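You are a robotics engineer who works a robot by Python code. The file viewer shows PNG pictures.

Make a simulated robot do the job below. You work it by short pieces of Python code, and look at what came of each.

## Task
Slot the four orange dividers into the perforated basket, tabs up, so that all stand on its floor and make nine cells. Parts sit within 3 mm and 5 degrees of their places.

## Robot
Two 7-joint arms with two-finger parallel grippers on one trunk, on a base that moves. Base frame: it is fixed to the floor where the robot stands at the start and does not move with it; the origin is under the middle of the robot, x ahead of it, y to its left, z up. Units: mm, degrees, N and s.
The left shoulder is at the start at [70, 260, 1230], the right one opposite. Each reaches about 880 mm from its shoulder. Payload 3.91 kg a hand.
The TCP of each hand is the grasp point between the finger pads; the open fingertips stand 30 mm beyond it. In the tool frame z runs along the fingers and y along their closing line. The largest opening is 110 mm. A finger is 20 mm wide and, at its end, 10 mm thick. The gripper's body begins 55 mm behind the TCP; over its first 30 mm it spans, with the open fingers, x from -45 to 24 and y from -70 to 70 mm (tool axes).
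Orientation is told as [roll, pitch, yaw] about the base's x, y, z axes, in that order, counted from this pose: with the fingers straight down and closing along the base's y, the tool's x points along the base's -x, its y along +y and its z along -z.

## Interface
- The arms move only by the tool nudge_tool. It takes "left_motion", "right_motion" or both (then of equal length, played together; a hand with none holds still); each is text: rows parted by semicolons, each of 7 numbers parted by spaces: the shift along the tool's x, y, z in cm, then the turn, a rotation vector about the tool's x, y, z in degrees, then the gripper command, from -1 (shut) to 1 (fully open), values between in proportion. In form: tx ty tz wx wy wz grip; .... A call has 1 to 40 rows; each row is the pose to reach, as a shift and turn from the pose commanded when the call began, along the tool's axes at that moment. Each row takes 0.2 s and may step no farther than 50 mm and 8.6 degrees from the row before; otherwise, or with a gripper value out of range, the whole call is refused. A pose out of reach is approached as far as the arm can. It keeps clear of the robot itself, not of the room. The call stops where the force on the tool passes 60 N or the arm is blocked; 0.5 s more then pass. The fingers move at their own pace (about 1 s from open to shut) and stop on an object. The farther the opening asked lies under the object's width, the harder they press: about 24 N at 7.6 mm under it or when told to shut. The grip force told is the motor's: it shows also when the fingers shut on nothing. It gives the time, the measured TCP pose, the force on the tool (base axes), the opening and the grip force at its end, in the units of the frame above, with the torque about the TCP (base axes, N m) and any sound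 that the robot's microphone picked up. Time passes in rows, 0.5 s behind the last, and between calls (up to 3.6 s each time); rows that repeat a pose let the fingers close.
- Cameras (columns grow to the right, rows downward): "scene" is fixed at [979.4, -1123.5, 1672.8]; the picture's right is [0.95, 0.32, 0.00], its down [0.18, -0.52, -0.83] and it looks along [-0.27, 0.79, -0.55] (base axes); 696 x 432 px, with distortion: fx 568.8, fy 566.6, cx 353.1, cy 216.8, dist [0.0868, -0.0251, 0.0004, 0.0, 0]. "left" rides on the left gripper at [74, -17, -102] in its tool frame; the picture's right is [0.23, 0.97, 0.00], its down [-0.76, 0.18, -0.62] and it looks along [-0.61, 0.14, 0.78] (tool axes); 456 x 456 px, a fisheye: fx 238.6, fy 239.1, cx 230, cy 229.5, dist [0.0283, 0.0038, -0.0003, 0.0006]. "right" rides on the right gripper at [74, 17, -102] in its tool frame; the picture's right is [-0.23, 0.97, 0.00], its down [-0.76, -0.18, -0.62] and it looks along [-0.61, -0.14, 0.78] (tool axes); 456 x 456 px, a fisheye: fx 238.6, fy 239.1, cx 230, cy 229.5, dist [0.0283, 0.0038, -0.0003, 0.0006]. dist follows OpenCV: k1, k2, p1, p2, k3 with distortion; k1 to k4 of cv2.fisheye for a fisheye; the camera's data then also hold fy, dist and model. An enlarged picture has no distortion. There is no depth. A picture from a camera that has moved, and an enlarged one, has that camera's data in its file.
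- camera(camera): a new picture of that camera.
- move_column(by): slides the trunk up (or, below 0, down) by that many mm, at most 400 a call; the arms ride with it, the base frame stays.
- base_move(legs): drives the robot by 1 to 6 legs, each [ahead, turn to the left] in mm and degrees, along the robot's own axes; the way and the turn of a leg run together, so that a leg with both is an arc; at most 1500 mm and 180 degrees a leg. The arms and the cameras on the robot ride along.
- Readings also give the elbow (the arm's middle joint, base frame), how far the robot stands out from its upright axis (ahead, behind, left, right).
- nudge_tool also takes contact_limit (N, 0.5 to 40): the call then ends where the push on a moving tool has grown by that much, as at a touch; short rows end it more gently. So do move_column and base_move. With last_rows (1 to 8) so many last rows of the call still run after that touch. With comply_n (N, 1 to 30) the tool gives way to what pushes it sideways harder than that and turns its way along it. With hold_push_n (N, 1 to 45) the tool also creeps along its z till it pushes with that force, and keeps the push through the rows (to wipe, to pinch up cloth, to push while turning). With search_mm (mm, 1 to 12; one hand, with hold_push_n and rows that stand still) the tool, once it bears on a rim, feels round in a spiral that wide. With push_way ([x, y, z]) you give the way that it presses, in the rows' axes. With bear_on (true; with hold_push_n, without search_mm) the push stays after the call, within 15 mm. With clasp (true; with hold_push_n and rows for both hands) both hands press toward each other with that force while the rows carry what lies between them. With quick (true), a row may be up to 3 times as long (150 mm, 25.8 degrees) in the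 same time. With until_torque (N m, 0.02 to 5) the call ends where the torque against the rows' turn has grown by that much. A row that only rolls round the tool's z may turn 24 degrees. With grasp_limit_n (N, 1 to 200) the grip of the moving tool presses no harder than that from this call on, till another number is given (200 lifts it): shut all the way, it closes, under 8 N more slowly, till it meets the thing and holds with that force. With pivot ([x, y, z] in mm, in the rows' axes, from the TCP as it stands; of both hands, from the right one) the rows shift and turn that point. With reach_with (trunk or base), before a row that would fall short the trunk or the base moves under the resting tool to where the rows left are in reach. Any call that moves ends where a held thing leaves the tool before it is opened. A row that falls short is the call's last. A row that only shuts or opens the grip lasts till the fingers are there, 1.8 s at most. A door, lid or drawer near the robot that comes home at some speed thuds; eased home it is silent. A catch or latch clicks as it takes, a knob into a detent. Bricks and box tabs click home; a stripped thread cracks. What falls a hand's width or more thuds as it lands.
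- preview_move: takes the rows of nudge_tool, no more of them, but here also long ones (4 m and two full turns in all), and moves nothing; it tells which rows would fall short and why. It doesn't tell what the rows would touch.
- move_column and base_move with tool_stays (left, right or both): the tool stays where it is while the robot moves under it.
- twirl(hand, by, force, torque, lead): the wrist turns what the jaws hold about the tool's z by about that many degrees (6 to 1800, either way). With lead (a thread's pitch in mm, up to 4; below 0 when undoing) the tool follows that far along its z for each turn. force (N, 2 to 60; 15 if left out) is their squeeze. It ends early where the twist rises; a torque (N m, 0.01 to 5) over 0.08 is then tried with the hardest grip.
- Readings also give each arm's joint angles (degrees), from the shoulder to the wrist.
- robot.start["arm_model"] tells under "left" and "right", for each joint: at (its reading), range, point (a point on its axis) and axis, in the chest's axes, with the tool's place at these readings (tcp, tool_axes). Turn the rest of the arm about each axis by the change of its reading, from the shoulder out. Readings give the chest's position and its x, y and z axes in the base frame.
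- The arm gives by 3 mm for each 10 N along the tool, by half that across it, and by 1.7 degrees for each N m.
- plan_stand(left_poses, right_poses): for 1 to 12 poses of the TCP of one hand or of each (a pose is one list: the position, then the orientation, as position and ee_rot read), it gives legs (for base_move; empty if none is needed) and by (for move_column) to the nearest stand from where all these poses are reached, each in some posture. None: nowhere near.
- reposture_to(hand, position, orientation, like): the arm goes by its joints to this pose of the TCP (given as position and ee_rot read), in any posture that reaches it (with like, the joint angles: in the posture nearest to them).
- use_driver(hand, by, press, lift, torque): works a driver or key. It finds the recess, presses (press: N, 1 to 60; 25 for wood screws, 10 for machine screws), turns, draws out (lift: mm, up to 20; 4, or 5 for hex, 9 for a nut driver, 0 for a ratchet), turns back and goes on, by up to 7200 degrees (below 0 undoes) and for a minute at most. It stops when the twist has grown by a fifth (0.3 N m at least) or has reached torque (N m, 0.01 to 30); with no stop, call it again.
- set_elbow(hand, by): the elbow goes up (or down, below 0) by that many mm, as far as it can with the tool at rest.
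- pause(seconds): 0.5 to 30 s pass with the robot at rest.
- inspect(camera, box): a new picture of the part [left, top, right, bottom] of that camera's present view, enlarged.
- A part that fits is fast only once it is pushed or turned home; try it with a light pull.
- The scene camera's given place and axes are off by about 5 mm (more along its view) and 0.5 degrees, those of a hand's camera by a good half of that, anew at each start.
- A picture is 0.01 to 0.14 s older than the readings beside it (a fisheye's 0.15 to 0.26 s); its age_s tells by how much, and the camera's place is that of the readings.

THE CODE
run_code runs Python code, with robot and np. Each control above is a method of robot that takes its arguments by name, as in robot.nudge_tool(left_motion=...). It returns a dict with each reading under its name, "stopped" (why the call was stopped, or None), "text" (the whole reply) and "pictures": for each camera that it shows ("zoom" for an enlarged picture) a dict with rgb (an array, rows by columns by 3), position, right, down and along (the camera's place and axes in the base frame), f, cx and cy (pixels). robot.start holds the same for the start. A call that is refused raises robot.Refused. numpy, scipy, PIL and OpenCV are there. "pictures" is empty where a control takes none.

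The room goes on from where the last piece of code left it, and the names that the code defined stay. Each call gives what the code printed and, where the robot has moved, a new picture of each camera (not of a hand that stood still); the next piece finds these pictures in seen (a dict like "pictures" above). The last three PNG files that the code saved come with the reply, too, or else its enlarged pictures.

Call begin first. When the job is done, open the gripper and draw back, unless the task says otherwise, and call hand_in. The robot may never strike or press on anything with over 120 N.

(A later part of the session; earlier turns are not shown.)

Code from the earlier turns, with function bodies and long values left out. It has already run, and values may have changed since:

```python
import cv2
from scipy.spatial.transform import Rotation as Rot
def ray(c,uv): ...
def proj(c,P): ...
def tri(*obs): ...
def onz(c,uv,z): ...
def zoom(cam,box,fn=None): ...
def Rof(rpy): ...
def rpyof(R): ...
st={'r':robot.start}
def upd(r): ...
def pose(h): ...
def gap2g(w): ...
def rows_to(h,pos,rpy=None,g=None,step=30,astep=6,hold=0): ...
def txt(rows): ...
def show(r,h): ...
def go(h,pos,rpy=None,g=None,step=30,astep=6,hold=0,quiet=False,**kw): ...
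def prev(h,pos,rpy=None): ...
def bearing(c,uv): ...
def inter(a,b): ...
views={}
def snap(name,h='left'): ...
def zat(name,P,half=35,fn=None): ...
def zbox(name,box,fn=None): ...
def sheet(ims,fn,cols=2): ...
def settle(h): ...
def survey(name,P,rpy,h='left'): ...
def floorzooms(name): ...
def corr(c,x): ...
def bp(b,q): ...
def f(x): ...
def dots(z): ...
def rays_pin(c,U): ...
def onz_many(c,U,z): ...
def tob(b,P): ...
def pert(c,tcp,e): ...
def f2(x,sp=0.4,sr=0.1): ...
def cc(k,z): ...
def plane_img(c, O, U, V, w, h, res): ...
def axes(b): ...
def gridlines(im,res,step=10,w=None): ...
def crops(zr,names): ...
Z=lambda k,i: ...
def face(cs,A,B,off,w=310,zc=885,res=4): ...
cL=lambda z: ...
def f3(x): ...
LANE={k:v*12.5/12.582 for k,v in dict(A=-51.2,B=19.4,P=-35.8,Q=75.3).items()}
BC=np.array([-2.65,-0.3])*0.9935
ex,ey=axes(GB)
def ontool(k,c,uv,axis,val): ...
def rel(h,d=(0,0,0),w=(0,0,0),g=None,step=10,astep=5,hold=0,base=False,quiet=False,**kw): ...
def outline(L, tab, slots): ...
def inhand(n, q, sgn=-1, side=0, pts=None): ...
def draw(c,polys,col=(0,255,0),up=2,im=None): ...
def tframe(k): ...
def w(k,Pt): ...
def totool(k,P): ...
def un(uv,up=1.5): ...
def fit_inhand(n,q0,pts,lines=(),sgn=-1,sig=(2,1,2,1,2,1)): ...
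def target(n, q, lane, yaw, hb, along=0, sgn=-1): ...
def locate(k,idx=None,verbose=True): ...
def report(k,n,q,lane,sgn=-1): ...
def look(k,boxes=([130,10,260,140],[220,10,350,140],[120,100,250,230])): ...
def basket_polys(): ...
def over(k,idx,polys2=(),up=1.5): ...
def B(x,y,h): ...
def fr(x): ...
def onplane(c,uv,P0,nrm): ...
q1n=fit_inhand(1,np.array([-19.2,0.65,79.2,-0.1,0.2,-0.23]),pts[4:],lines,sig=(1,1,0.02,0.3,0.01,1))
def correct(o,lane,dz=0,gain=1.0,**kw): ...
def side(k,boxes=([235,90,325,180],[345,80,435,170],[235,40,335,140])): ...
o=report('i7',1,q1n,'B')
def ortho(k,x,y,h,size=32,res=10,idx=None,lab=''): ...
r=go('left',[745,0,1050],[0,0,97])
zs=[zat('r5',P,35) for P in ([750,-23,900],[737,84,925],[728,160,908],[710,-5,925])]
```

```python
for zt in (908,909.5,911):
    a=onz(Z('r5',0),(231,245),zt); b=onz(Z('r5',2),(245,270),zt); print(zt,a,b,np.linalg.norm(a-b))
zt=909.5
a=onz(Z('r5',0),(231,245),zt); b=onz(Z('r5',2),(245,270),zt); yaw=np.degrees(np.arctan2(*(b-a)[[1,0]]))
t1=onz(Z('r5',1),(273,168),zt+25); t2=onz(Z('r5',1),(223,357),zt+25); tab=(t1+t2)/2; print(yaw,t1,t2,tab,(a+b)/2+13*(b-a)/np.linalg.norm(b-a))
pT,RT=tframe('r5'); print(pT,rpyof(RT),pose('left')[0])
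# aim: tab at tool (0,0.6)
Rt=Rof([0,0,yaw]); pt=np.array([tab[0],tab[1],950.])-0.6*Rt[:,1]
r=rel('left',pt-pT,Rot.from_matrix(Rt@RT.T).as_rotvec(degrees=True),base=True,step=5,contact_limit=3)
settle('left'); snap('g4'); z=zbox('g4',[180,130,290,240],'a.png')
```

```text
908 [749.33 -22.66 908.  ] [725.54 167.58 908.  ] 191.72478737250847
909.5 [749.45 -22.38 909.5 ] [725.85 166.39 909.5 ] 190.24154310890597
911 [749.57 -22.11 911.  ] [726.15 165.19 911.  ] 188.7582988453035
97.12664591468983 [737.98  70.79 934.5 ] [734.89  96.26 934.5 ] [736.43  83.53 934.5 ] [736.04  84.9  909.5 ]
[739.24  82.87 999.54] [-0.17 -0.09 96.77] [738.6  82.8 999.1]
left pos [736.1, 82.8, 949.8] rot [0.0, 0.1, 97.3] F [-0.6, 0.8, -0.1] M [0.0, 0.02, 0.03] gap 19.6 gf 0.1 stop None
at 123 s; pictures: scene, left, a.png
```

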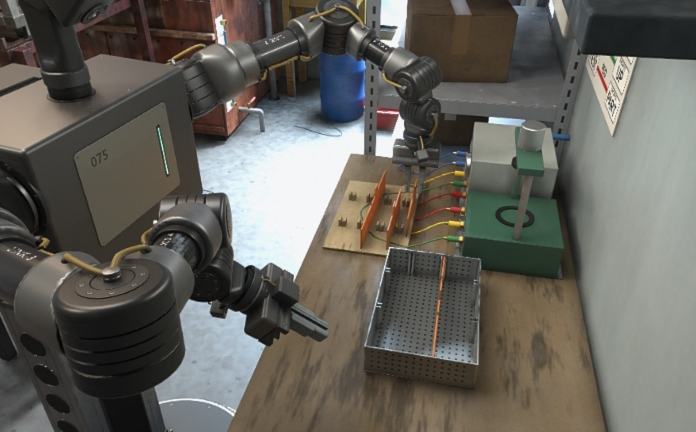

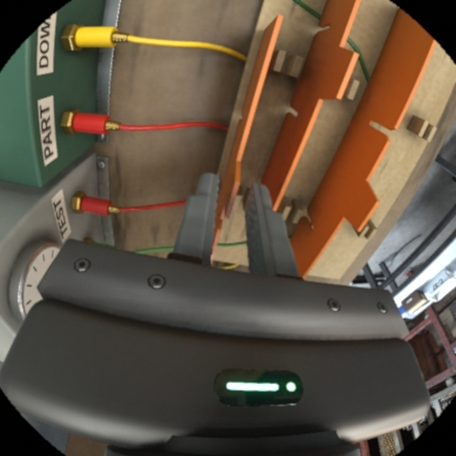

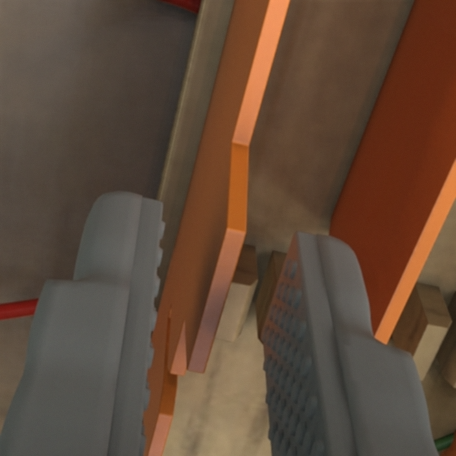

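```python
c=Z('g4',0)
Ps=[totool('g4',onz(c,uv,z))[0] for uv,z in [((236,231),934),((196,372),934),((240,144),909.5),((279,0),909.5)]]; print(np.array(Ps))
m=(Ps[0]+Ps[1])/2
r=rel('left',(m[0],m[1]-0.6,21),step=4,contact_limit=3)
r=rel('left',g=gap2g(11),hold=1)
settle('left'); snap('g4b'); z=zbox('g4b',[180,130,290,240]); z2=zbox('g4b',[230,0,330,100]); sheet([z,z2],'a.png')
```

```text
[[ 13.87  -0.12  15.47]
 [-11.43  -0.11  15.47]
 [ 16.82   0.3   39.97]
 [ 39.17   0.33  39.96]]
left pos [736.2, 83.5, 927.9] rot [0.0, 0.0, 97.3] F [0.6, 0.4, 0.2] M [0.0, -0.01, 0.04] gap 19.6 gf 0.0 stop None
left pos [736.5, 84.5, 927.9] rot [-0.1, 0.0, 97.3] F [0.1, 1.1, 0.0] M [0.01, 0.01, 0.0] gap 10.6 gf 0.1 stop None
at 126 s; pictures: scene, left, a.png
```

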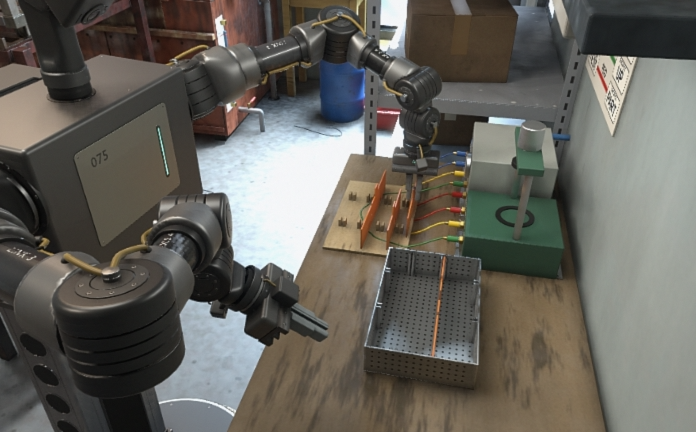

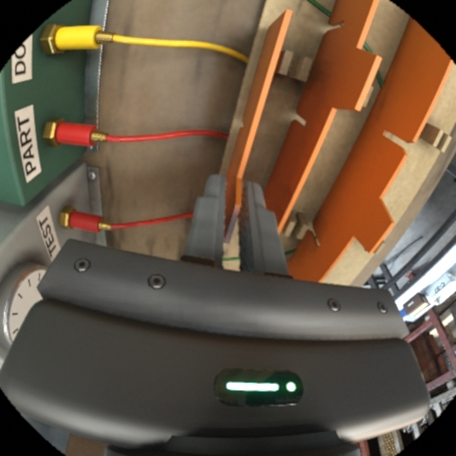

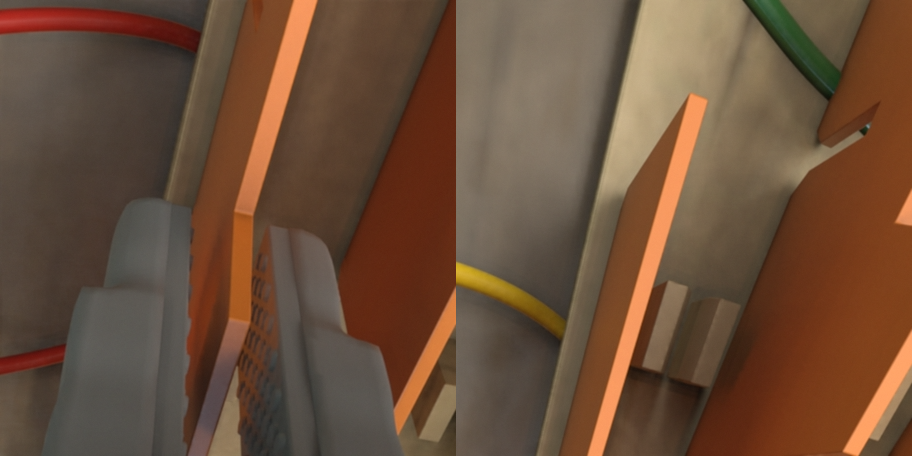

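```python
r=rel('left',g=-1,hold=3)
r=rel('left',(0,0,-30),step=5,contact_limit=5)
r=rel('left',(0,0,-95),step=15)
settle('left'); snap('h4'); zs=[zbox('h4',b) for b in ([180,130,290,240],[230,0,330,100],[210,70,290,150])]; sheet(zs,'a.png',3)
```

```text
left pos [736.6, 84.6, 927.8] rot [0.0, 0.0, 97.3] F [0.3, 0.7, 0.6] M [0.0, 0.0, 0.02] gap 2.4 gf 24.3 stop None
left pos [736.3, 83.5, 958.9] rot [-0.1, 0.1, 97.3] F [0.2, -0.1, -0.5] M [0.01, -0.01, 0.0] gap 2.4 gf 23.9 stop None
left pos [737.4, 84.3, 1052.1] rot [0.0, 0.0, 97.3] F [0.3, 0.2, 0.6] M [0.03, -0.01, 0.02] gap 2.4 gf 23.8 stop None
at 132 s; pictures: scene, left, a.png
```

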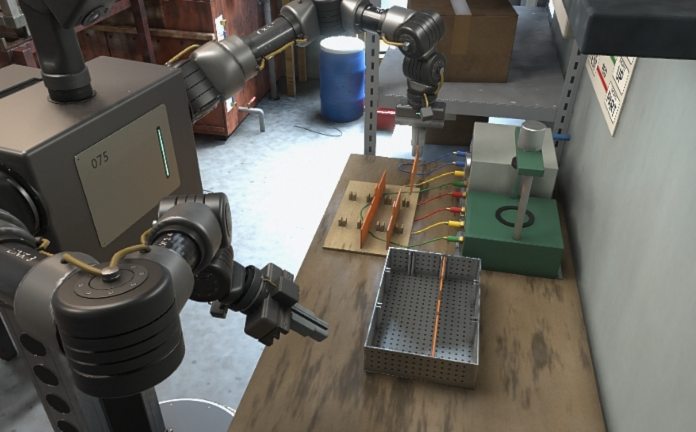

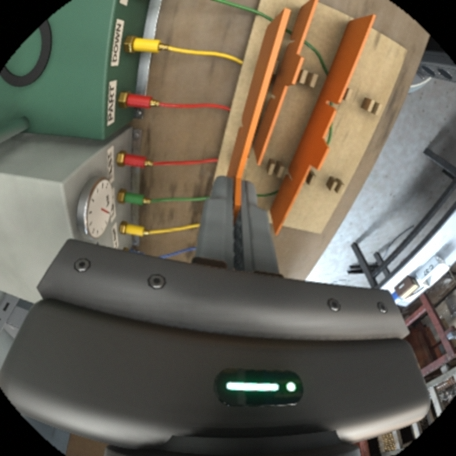

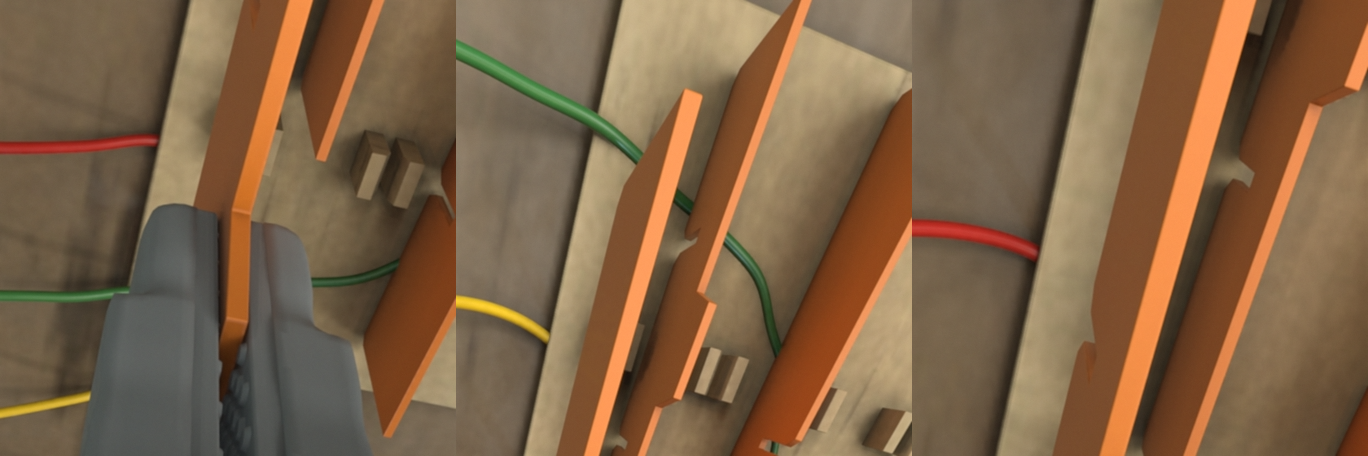

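```python
pts4=[('h4',1,(-95,60),-1.5,(230,90)),('h4',1,(-95,60),1.5,(246,95)),('h4',1,(-95,3),-1.5,(168,187))]
lines4=[('h4',2,[(-95,60),(-10,60)],-1.5,(189,455)),('h4',2,[(-95,60),(-10,60)],1.5,(215,455)),('h4',2,[(-95,0),(-10,0)],-1.5,(144,455)),('h4',2,[(-95,0),(-10,0)],-1.5,(249,0)),('h4',0,[(-95,60),(-10,60)],1.5,(251,213)),('h4',0,[(-95,60),(-10,60)],-1.5,(233,209))]
q4=fit_inhand(4,np.array([13,0.6,77.5,-0.2,0.1,-0.2]),pts4,lines4,sig=(3,1,0.05,0.3,0.03,1))
sheet([draw(Z('h4',i),[w('h4',inhand(4,q4,side=sd)) for sd in (-1.5,1.5)],up=1) for i in (0,1,2)],'a.png',3)
r=go('left',[790,-120,1060],[0,0,140],step=25,astep=5)
p,R=target(4,q4,'Q',180,130); print(p,rpyof(R))
r=go('left',p,R,step=25,astep=5)
p,R=target(4,q4,'Q',180,76)
r=go('left',p,R,step=8,contact_limit=3)
look('j1',([130,10,260,140],[220,10,350,140],[120,100,250,230],[250,90,380,220])); o=report('j1',4,q4,'Q')
```

```text
q [11.54  0.42 77.5  -0.04  0.1  -0.27] sd [0.06 0.11 0.05 0.1  0.03 0.07]
res [-2.25 -1.17  1.    1.22 -1.03 -0.9  -0.43 -0.25 -2.39  2.86  2.15 -0.38]
left pos [789.5, -120.1, 1062.8] rot [0.2, 0.2, 139.9] F [-0.1, 0.0, 0.4] M [0.0, -0.01, 0.0] gap 2.4 gf 23.8 stop None
[ 834.65 -207.2  1054.02] [  -0.04   -0.1  -173.18]
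left pos [834.9, -207.6, 1052.9] rot [-0.4, -0.2, -173.4] F [0.4, 0.2, -0.6] M [0.01, 0.02, -0.01] gap 2.4 gf 23.8 stop None
left pos [836.3, -205.9, 999.0] rot [0.1, -0.2, -172.9] F [-0.2, -0.5, -0.8] M [0.0, 0.0, 0.02] gap 2.4 gf 23.8 stop None
j1 n 295 e [-0.68 -0.14 -0.46  0.03  0.19 -0.01] med 0.18308343959741435
  end-   across 1.74 along 96.16 height 75.72
  end+   across 0.95 along -93.84 height 76.17
  mid    across 1.34 along 1.16 height 75.95
  midtop across 1.39 along 1.30 height 135.94
at 139 s; pictures: scene, left, a.png
```

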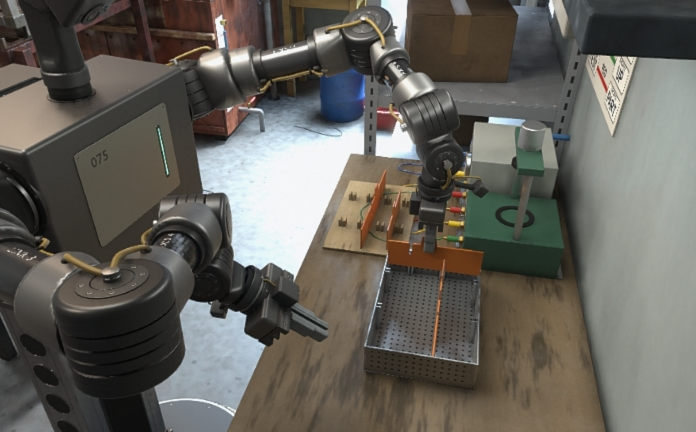

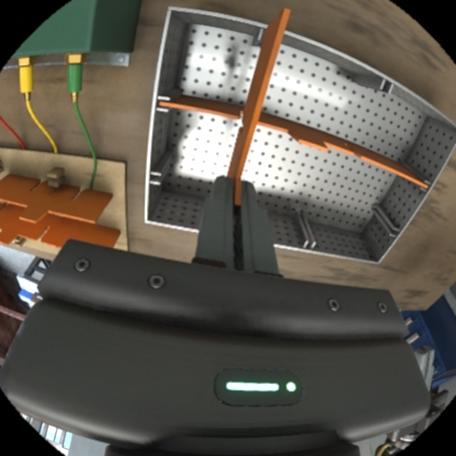

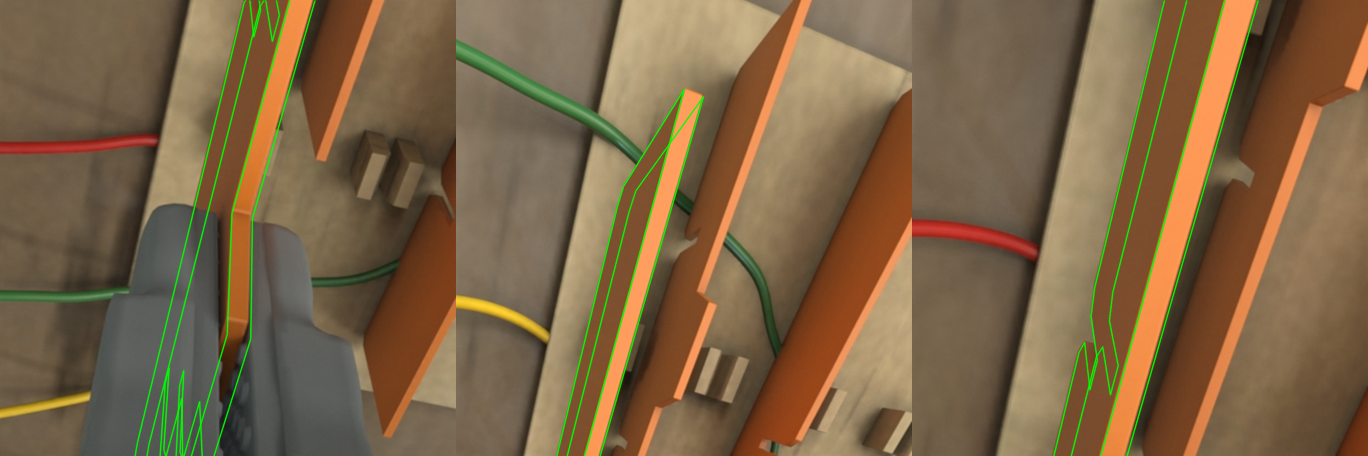

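```python
def sidecheck(k,kl,n,q,boxes,sgn=-1,sd=1.3):
    snap(k,'right'); zbox(k,[235,40,335,140]); zbox(k,[235,110,325,200])
    for b in boxes: zbox(k,b)
    locate(k,[0,1])
    ims=over(k,range(2,2+len(boxes)),[w(kl,inhand(n,q,sgn,sd))])
    return [np.ascontiguousarray(i[::-1,::-1]) for i in ims]
sheet(sidecheck('s4','j1',4,q4,([335,70,430,165],[370,70,440,140])),'a.png')
```

```text
s4 n 19 e [-0.42  0.25  0.03  0.08 -0.09 -0.12] med 0.1087750782968584
at 139 s; pictures: a.png
```

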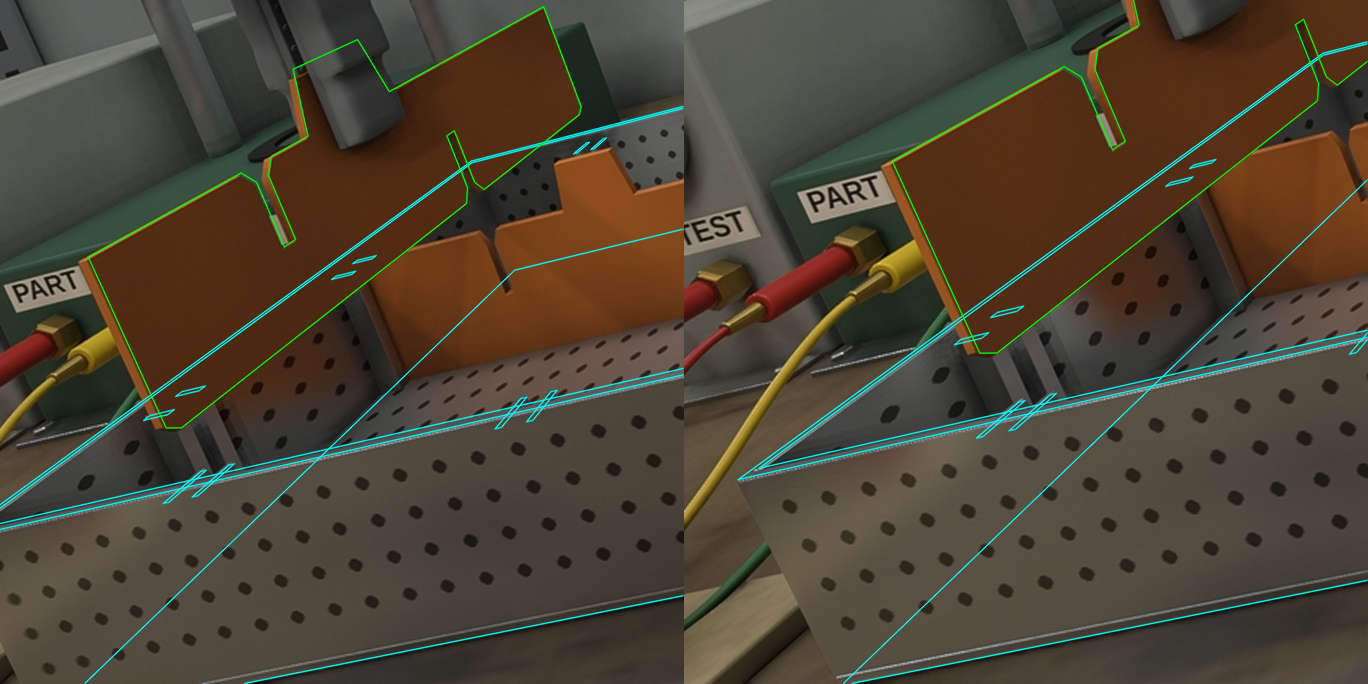

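```python
BX=([130,10,260,140],[220,10,350,140],[120,100,250,230],[250,90,380,220])
r=correct(o,'Q',dz=-10,gain=0.8,contact_limit=3,hold=1)
look('j2',BX); o=report('j2',4,q4,'Q')
if np.abs(o[:2,0]).max()<1.6 and abs(o[2,1])<1.6:
    r=correct(o,'Q',dz=-18,gain=0.6,contact_limit=3,hold=2)
    look('j3',BX); o=report('j3',4,q4,'Q'); print(st['r'].get('left_mean force'),st['r']['left_moment'])
    sheet(sidecheck('s5','j3',4,q4,([335,60,430,155],)) +[zoom('scene',[370,225,500,310])['rgb']],'a.png')
```

```text
shift [ -0.98  -1.48 -10.  ] yaw -0.24071460778692547
left pos [834.2, -208.5, 991.1] rot [0.1, -0.1, -172.9] F [0.0, 0.0, -0.4] M [0.0, 0.02, 0.02] gap 2.4 gf 24.2 stop None
j2 n 243 e [ 0.73 -0.99  0.54  0.05  0.07  0.  ] med 0.17870808834962304
  end-   across -1.20 along 95.25 height 65.09
  end+   across -1.97 along -94.74 height 65.55
  mid    across -1.59 along 0.25 height 65.32
  midtop across -1.52 along 0.40 height 125.32
at 141 s; pictures: scene, left, 304_zoom.png, 305_zoom.png, 306_zoom.png
```

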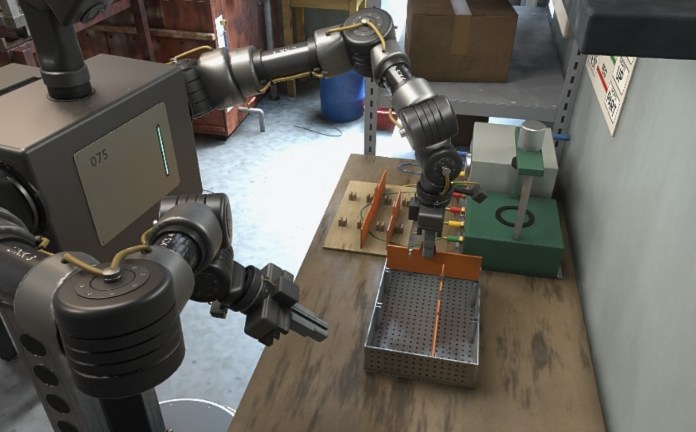

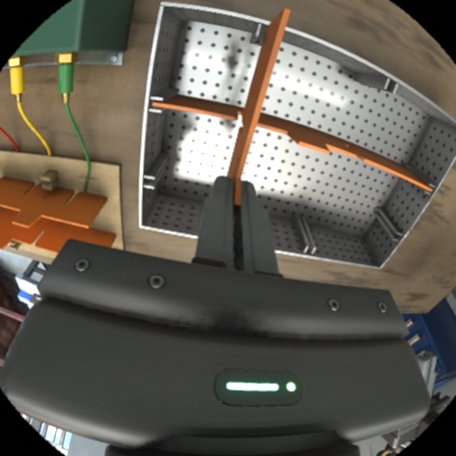

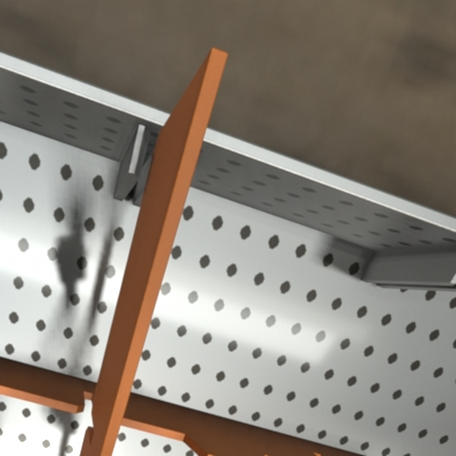

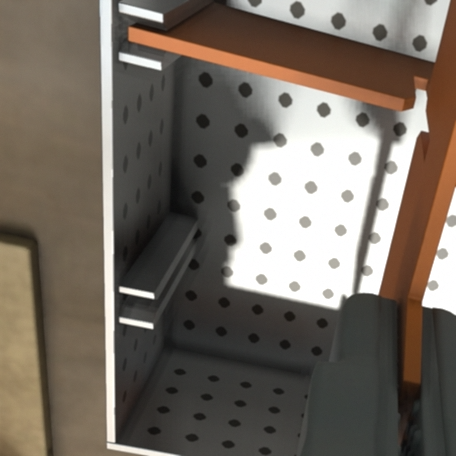

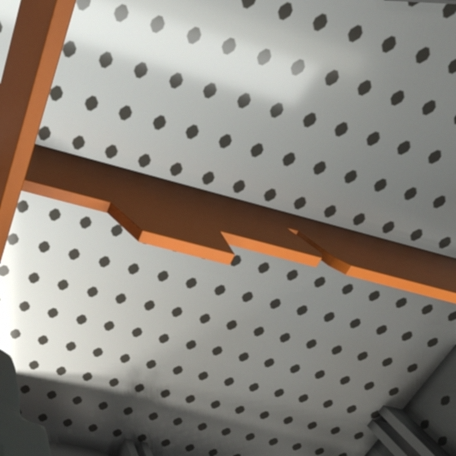

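```python
def approach(k,n,q,lane,dz,gain=0.6,bx=BX,lim=3,sgn=-1):
    global o
    r=correct(o,lane,dz=dz,gain=gain,contact_limit=lim,hold=2)
    look(k,bx); o=report(k,n,q,lane,sgn); print('  F',st['r'].get('left_mean force'),'M',st['r']['left_moment'])
    return r
r=approach('j3',4,q4,'Q',-3)
if np.abs(o[:2,0]).max()<1.6 and abs(o[2,1])<1.6:
    r=approach('j4',4,q4,'Q',-16)
    sheet(sidecheck('s5','j4',4,q4,([335,60,430,155],)) +[zoom('scene',[370,225,500,310])['rgb']],'a.png')
```

```text
shift [-0.45  1.54 -3.  ] yaw -0.2324165352078643
left pos [833.2, -207.2, 984.7] rot [0.1, -0.1, -172.9] F [-0.1, -0.5, -1.1] M [0.0, -0.01, -0.01] gap 2.4 gf 24.3 stop None
j3 n 256 e [ 0.57  0.77  0.8   0.06  0.08 -0.1 ] med 0.18838390389441884
  end-   across 0.08 along 94.36 height 61.82
  end+   across -0.73 along -95.64 height 62.34
  mid    across -0.33 along -0.64 height 62.08
  midtop across -0.27 along -0.48 height 122.08
  F [0.07, 0.37, 0.0] M [-0.01, -0.01, 0.01]
shift [  0.59   0.4  -16.  ] yaw -0.24185045881954031
left pos [832.6, -206.6, 970.8] rot [0.4, -0.2, -173.2] F [0.4, -2.0, 1.9] M [-0.17, 0.01, 0.1] gap 2.4 gf 23.6 stop None
j4 n 228 e [-0.06 -0.35 -0.77 -0.    0.13 -0.02] med 0.20144409916279926
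  end-   across -0.10 along 95.00 height 46.80
  end+   across 0.23 along -95.00 height 47.63
  mid    across 0.06 along 0.00 height 47.22
  midtop across 0.44 along 0.27 height 107.21
  F [-0.01, -2.57, 0.6] M [-0.17, 0.01, 0.1]
s5 n 21 e [-0.34  0.39 -0.13  0.1  -0.08 -0.14] med 0.13331068010050728
at 145 s; pictures: scene, left, a.png
```

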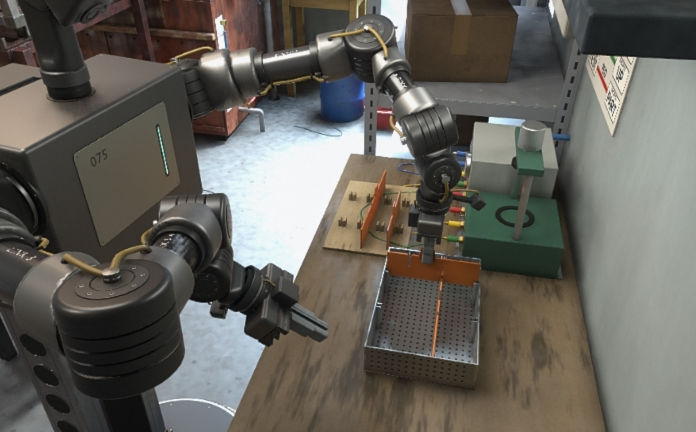

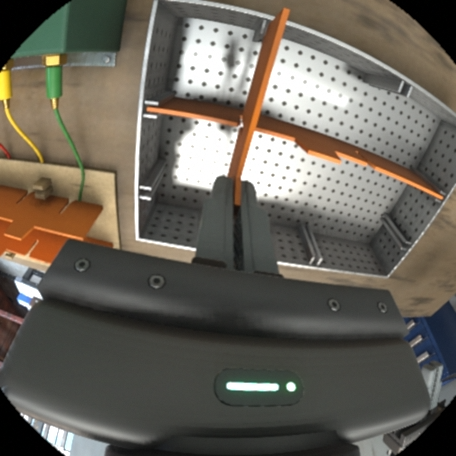

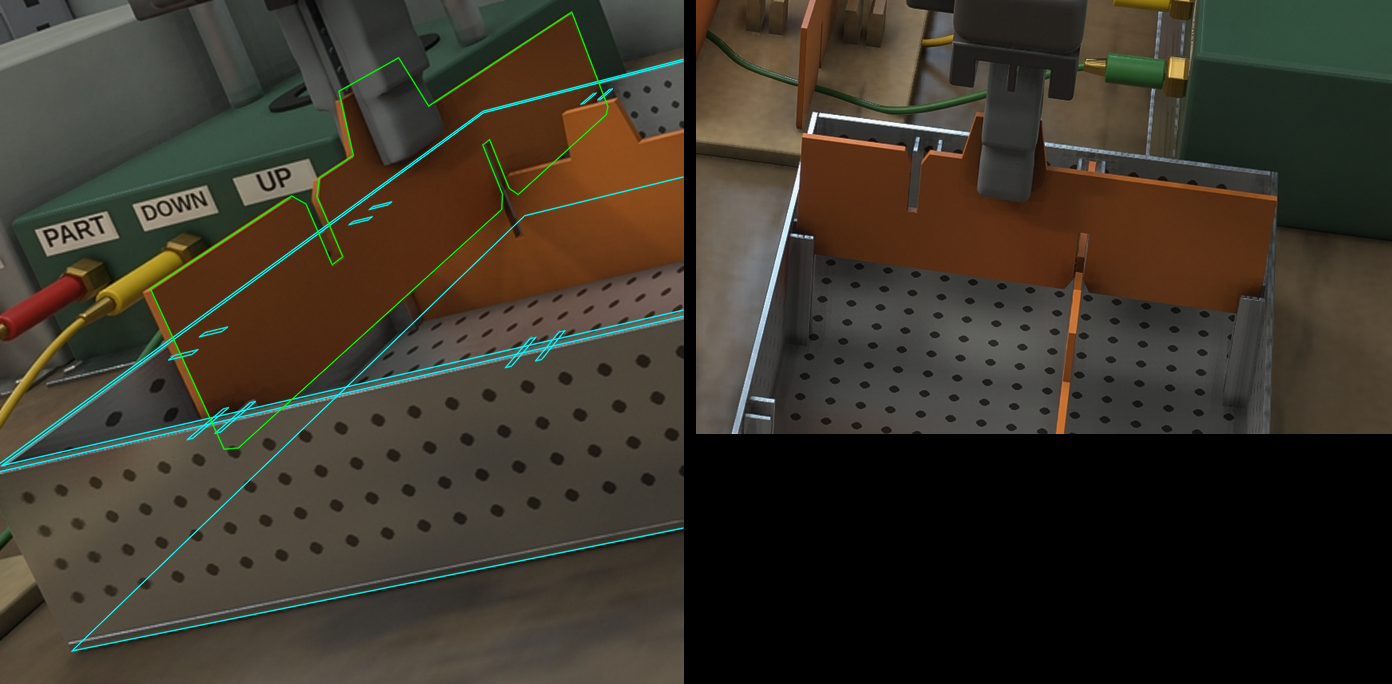

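```python
def down(k,n,q,lane,dz,lim=5,sgn=-1,bx=BX,galong=0.5):
    global o
    F=np.array(st['r'].get('left_mean force',[0,0,0]),float); u,v=(ex,ey) if lane in 'AB' else (ey,ex)
    d=np.clip(0.28*(F@u),-1,1)*u+(np.clip(0.2*(F@v),-1,1) if abs(F@v)>1 else -galong*o[2,1])*v+[0,0,dz]
    print('shift',d)
    r=rel('left',d,base=True,step=3,contact_limit=lim,hold=2)
    look(k,bx); o=report(k,n,q,lane,sgn); print('  F',st['r'].get('left_mean force'),'M',st['r']['left_moment'])
    return r
r=down('j5',4,q4,'Q',-12)
if not r['stopped']: r=down('j6',4,q4,'Q',-16)
z=zoom('scene',[370,225,500,310],'a.png')
```

```text
shift [  0.09  -0.71 -12.  ]
left pos [834.1, -207.8, 958.3] rot [0.0, -0.1, -173.3] F [-0.2, 0.0, 0.3] M [-0.02, -0.03, 0.02] gap 2.4 gf 24.1 stop None
j5 n 201 e [ 1.74 -1.28  0.89  0.05  0.04  0.02] med 0.21783848716953358
  end-   across -0.98 along 93.79 height 33.95
  end+   across -0.24 along -96.21 height 34.55
  mid    across -0.61 along -1.21 height 34.25
  midtop across -0.54 along -1.02 height 94.25
  F [0.09, -0.14, -0.03] M [0.02, 0.01, 0.05]
shift [  0.6    0.03 -16.  ]
left pos [835.3, -208.2, 941.6] rot [0.0, -0.1, -173.3] F [0.2, -0.8, 0.3] M [0.04, 0.01, 0.05] gap 2.4 gf 23.8 stop None
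j6 n 166 e [ 0.5  -0.5  -0.42 -0.02  0.08 -0.02] med 0.2235966320381806
  end-   across -1.08 along 95.45 height 19.27
  end+   across -0.47 along -94.55 height 19.75
  mid    across -0.77 along 0.45 height 19.51
  midtop across -0.74 along 0.60 height 79.51
  F [0.05, 0.07, -0.59] M [0.03, 0.02, 0.02]
at 149 s; pictures: scene, left, a.png
```

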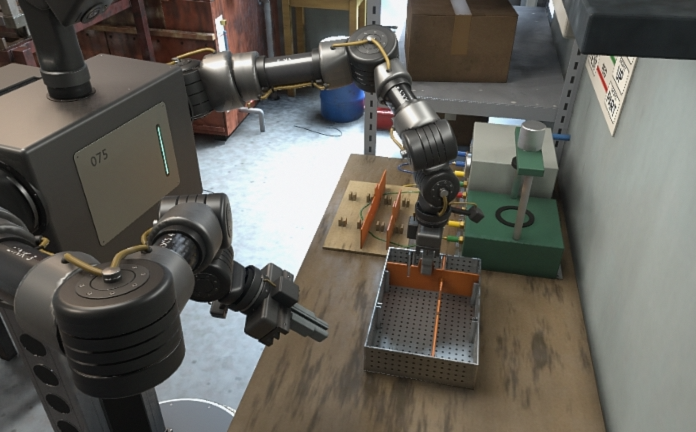

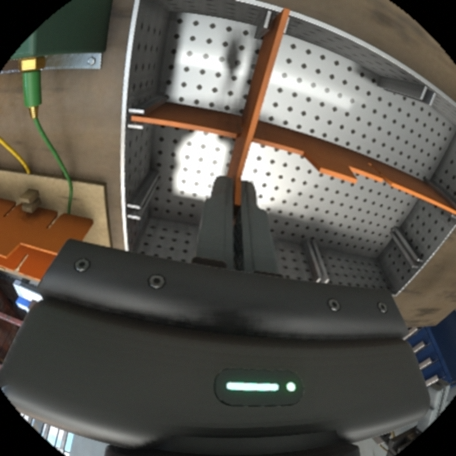

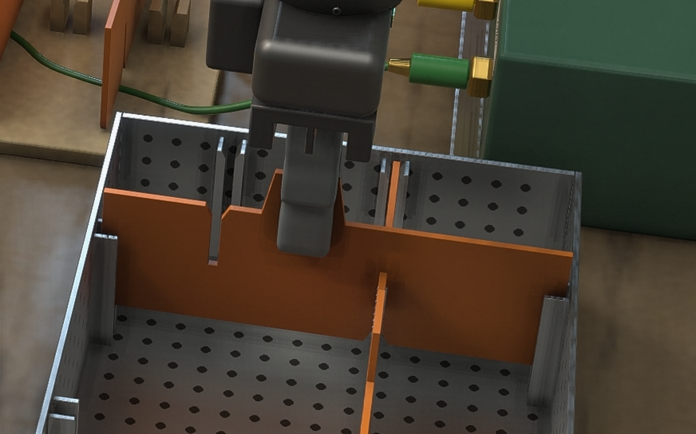

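```python
r=down('j7',4,q4,'Q',-15)
r=rel('left',[0,0,-9],base=True,step=1,contact_limit=3.5)
look('j8',BX); o=report('j8',4,q4,'Q'); print('  F',st['r'].get('left_mean force'),'M',st['r']['left_moment'])
z=zoom('scene',[370,225,500,310],'a.png')
```

```text
shift [ -0.23  -0.01 -15.  ]
left pos [834.5, -207.3, 928.0] rot [0.0, -0.2, -173.3] F [-0.5, 0.1, -0.7] M [-0.01, 0.01, 0.04] gap 2.4 gf 24.0 stop None
j7 n 136 e [ 0.65  0.22 -0.27  0.03  0.17  0.  ] med 0.2413467386874828
  end-   across -1.00 along 94.88 height 4.31
  end+   across -0.28 along -95.12 height 4.87
  mid    across -0.64 along -0.12 height 4.59
  midtop across -0.60 along 0.06 height 64.59
  F [-0.22, 0.25, -0.4] M [0.04, 0.0, 0.0]
left pos [834.1, -207.3, 923.8] rot [0.0, 0.0, -173.3] F [1.1, -0.4, -0.1] M [0.0, -0.13, -0.01] gap 2.4 gf 24.1 stop stopped in row 7 (left hand): the force on the tool changed by as much as was asked; the commanded pose now lies on the row's line, as far along as the tool got
j8 n 129 e [ 0.27 -0.41  1.26  0.04  0.19  0.01] med 0.24438720965733296
  end-   across -0.99 along 94.94 height 0.48
  end+   across -0.30 along -95.06 height 0.71
  mid    across -0.64 along -0.06 height 0.60
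  midtop across -0.61 along 0.01 height 60.59
  F [0.14, 0.09, 0.43] M [0.01, -0.08, 0.06]
at 154 s; pictures: scene, left, a.png
```

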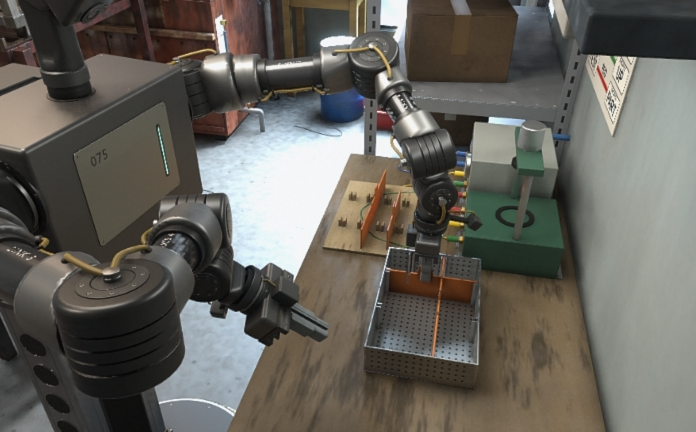

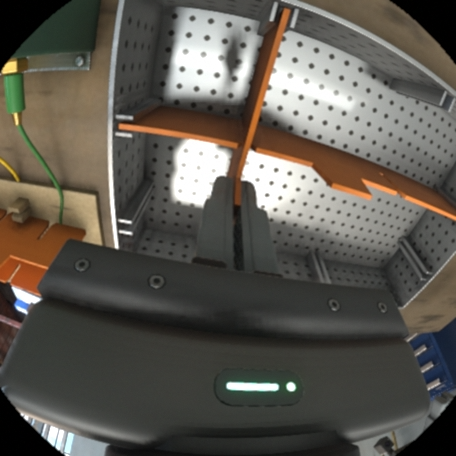

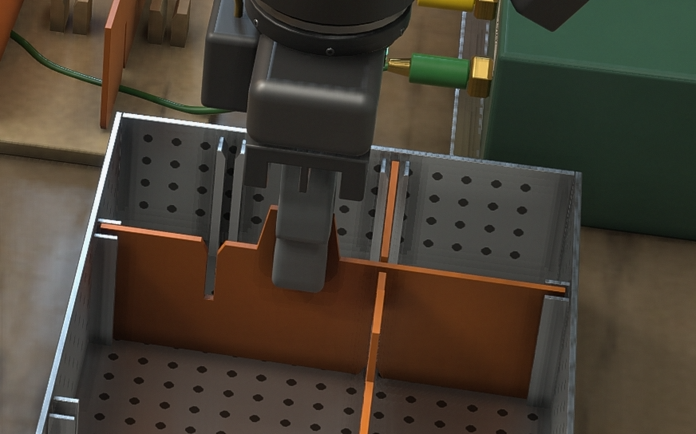

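```python
r=rel('left',g=gap2g(20),hold=2)
r=rel('left',(0,0,-60),step=10,contact_limit=4)
r=go('left',[820,-190,1060],[0,0,187])
prev('left',[646,62,1050],[0,0,275])
r=go('left',[646,62,1050],[0,0,275])
v=survey('r6',[646,62,1000],[0,0,274.7])
zs=[zat('r6',P,35) for P in ([636.5,186,900],[646,62,925],[655,-40,908],[701,103,908])]
sheet(zs,'a.png')
```

```text
left pos [834.3, -207.3, 923.5] rot [0.0, -0.1, -173.3] F [0.4, -0.3, 0.0] M [0.01, 0.01, -0.02] gap 20.3 gf 0.1 stop None
left pos [833.6, -206.4, 984.1] rot [0.0, 0.0, -173.3] F [-0.4, -0.1, 0.4] M [0.02, -0.02, 0.04] gap 20.3 gf 0.1 stop None
left pos [821.7, -192.1, 1060.7] rot [0.0, 0.0, -173.3] F [-0.3, -0.5, 0.0] M [0.0, -0.01, -0.03] gap 20.3 gf 0.0 stop None
every row is in reach
left pos [642.4, 61.1, 1048.1] rot [0.1, -0.1, -84.8] F [0.6, -0.1, 0.5] M [-0.03, 0.02, 0.0] gap 20.3 gf 0.1 stop None
left pos [647.1, 62.6, 1001.6] rot [0.0, 0.0, -85.4] F [-0.7, 0.9, -1.0] M [0.0, 0.02, -0.02] gap 20.3 gf 0.2 stop None
r6 [435.1, 162.8, 1312.4] [135.0, 71.7, -141.5, 112.8, -77.7, 8.7, 42.1]
at 165 s; pictures: scene, left, a.png
```

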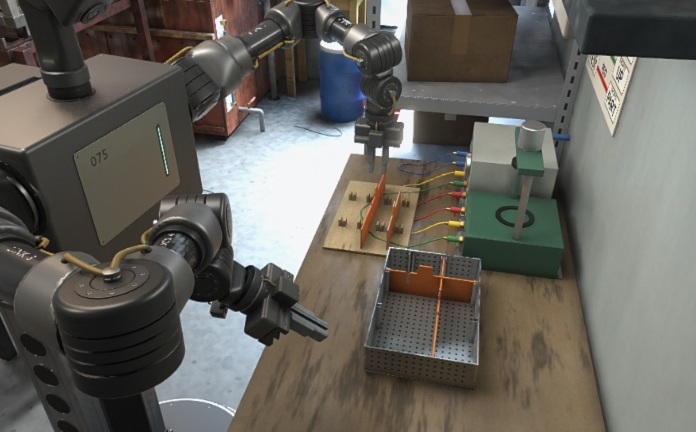

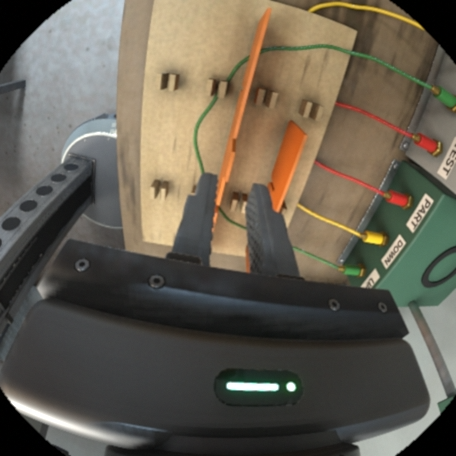

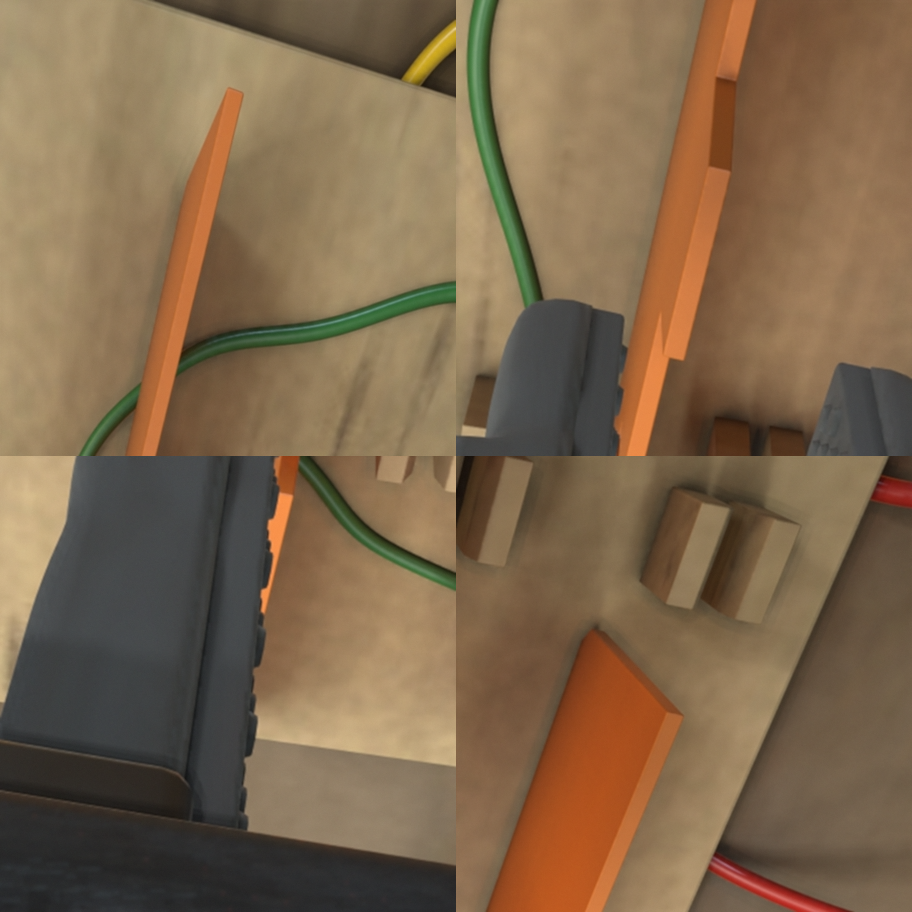

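```python
zt=909.5
a=onz(Z('r6',0),(236,90),zt); b=onz(Z('r6',1),(178,455),zt); yaw=np.degrees(np.arctan2(*(b-a)[[1,0]]))
t1=onz(Z('r6',1),(264,168),zt+23.5); t2=onz(Z('r6',1),(220,358),zt+23.5); tab=(t1+t2)/2; print(a,b,yaw,t1,t2,tab,np.linalg.norm((tab-a)[:2]))
pT,RT=tframe('r6'); print(pT,rpyof(RT),pose('left')[0])
Rt=Rof([0,0,yaw]); pt=np.array([tab[0],tab[1],950.])-0.5*Rt[:,1]
r=rel('left',pt-pT,Rot.from_matrix(Rt@RT.T).as_rotvec(degrees=True),base=True,step=5,contact_limit=3)
settle('left'); snap('g2'); z=zbox('g2',[180,130,290,240]); z2=zbox('g2',[230,0,330,100]); sheet([z,z2],'a.png')
```

```text
[635.86 186.01 909.5 ] [649.33  19.26 909.5 ] -85.38105179046751 [644.95  74.55 933.  ] [647.42  48.84 933.  ] [646.19  61.7  933.  ] 124.74447686015688
[ 647.43   62.22 1000.87] [ -0.06   0.15 -85.47] [ 647.3   62.7 1001.6]
left pos [646.3, 63.2, 949.4] rot [-0.1, 0.0, -85.4] F [0.4, -0.3, 0.1] M [0.0, -0.02, 0.01] gap 20.3 gf 0.0 stop None
at 168 s; pictures: scene, left, a.png
```

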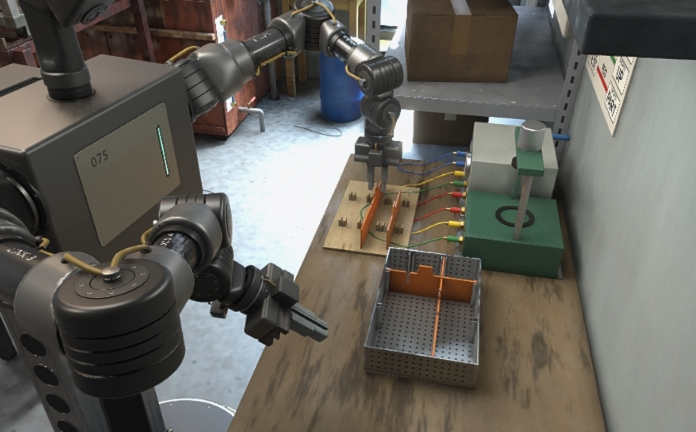

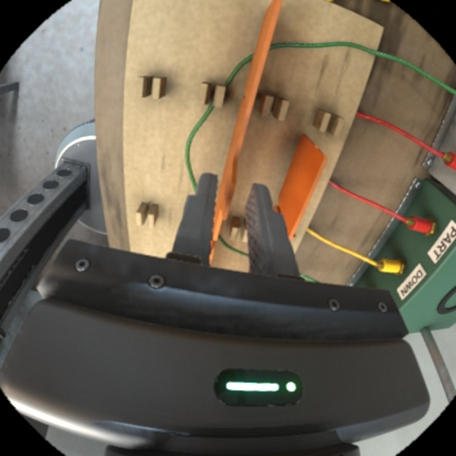

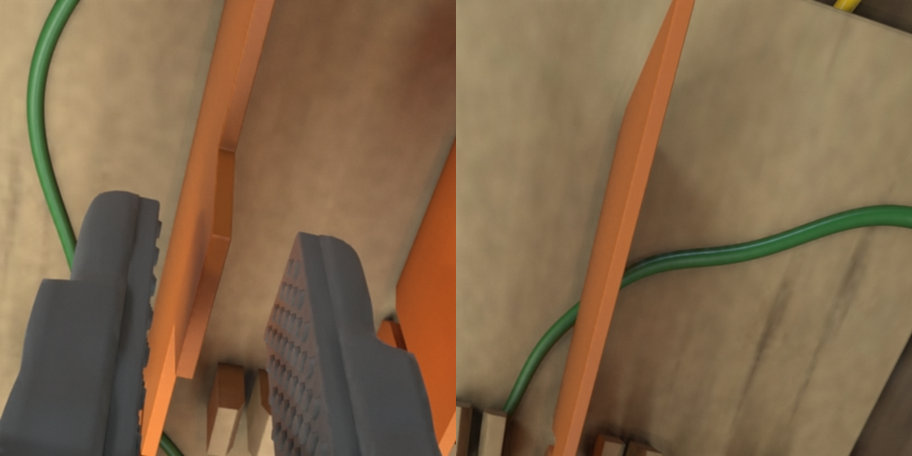

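```python
c=Z('g2',0)
Ps=[totool('g2',onz(c,uv,z))[0] for uv,z in [((222,237),933),((185,377),933),((227,150),909.5),((266,0),909.5)]]+[totool('g2',onz(Z('g2',1),(229,0),909.5))[0]]; print(np.array(Ps))
m=(Ps[0]+Ps[1])/2
r=rel('left',(m[0],m[1]-0.5,20.5),step=4,contact_limit=3)
r=rel('left',g=gap2g(11),hold=1)
settle('left'); snap('g2b'); z=zbox('g2b',[180,130,290,240]); z2=zbox('g2b',[230,0,330,100]); sheet([z,z2],'a.png')
```

```text
[[ 11.67  -1.6   17.1 ]
 [-13.97  -1.37  17.11]
 [ 15.11  -1.41  40.6 ]
 [ 38.58  -1.44  40.59]
 [121.48  -2.08  40.57]]
left pos [644.4, 61.5, 929.3] rot [-0.1, 0.0, -85.4] F [0.0, 0.7, 0.3] M [-0.01, -0.03, 0.02] gap 20.3 gf 0.1 stop None
left pos [644.5, 61.0, 929.1] rot [-0.1, 0.0, -85.1] F [0.0, 0.0, -0.5] M [0.04, 0.02, 0.01] gap 11.5 gf 0.0 stop None
at 171 s; pictures: scene, left, a.png
```

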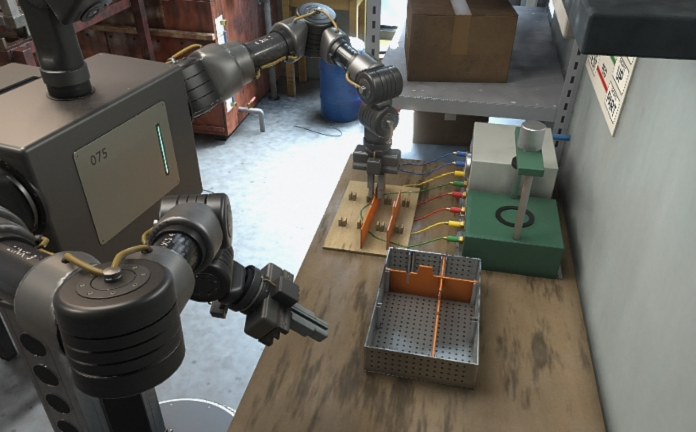

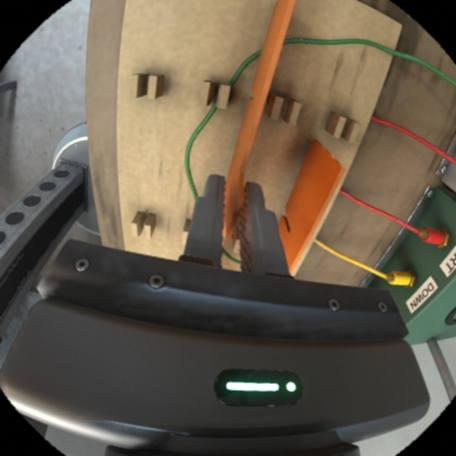

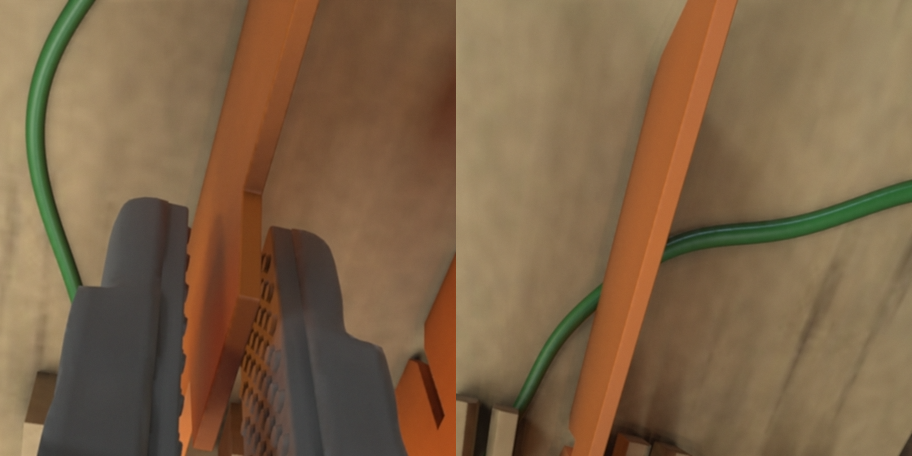

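```python
r=rel('left',(0,0.8,0),hold=1)
r=rel('left',g=-1,hold=3)
r=rel('left',(0,0,-30),step=5,contact_limit=3)
if not r['stopped']:
    r=rel('left',(0,0,-95),step=15,contact_limit=4)
settle('left'); snap('h2'); zs=[zbox('h2',b) for b in ([180,130,290,240],[240,0,310,70],[220,70,290,140])]; sheet(zs,'a.png',3)
```

```text
left pos [645.9, 61.4, 929.0] rot [-0.1, 0.0, -85.1] F [0.7, 0.0, 0.2] M [0.01, 0.02, 0.02] gap 11.5 gf 0.1 stop None
left pos [644.9, 59.8, 929.5] rot [-0.1, 0.0, -85.1] F [0.4, -0.5, -0.6] M [0.01, 0.04, 0.01] gap 2.5 gf 24.3 stop None
left pos [644.4, 60.6, 961.5] rot [-0.1, 0.0, -85.1] F [0.2, -0.1, -0.5] M [0.02, 0.01, 0.01] gap 2.5 gf 23.6 stop None
left pos [644.6, 62.3, 1053.6] rot [-0.1, 0.0, -85.1] F [-0.5, -0.7, -0.4] M [0.04, -0.01, 0.02] gap 2.5 gf 23.5 stop None
at 180 s; pictures: scene, left, a.png
```

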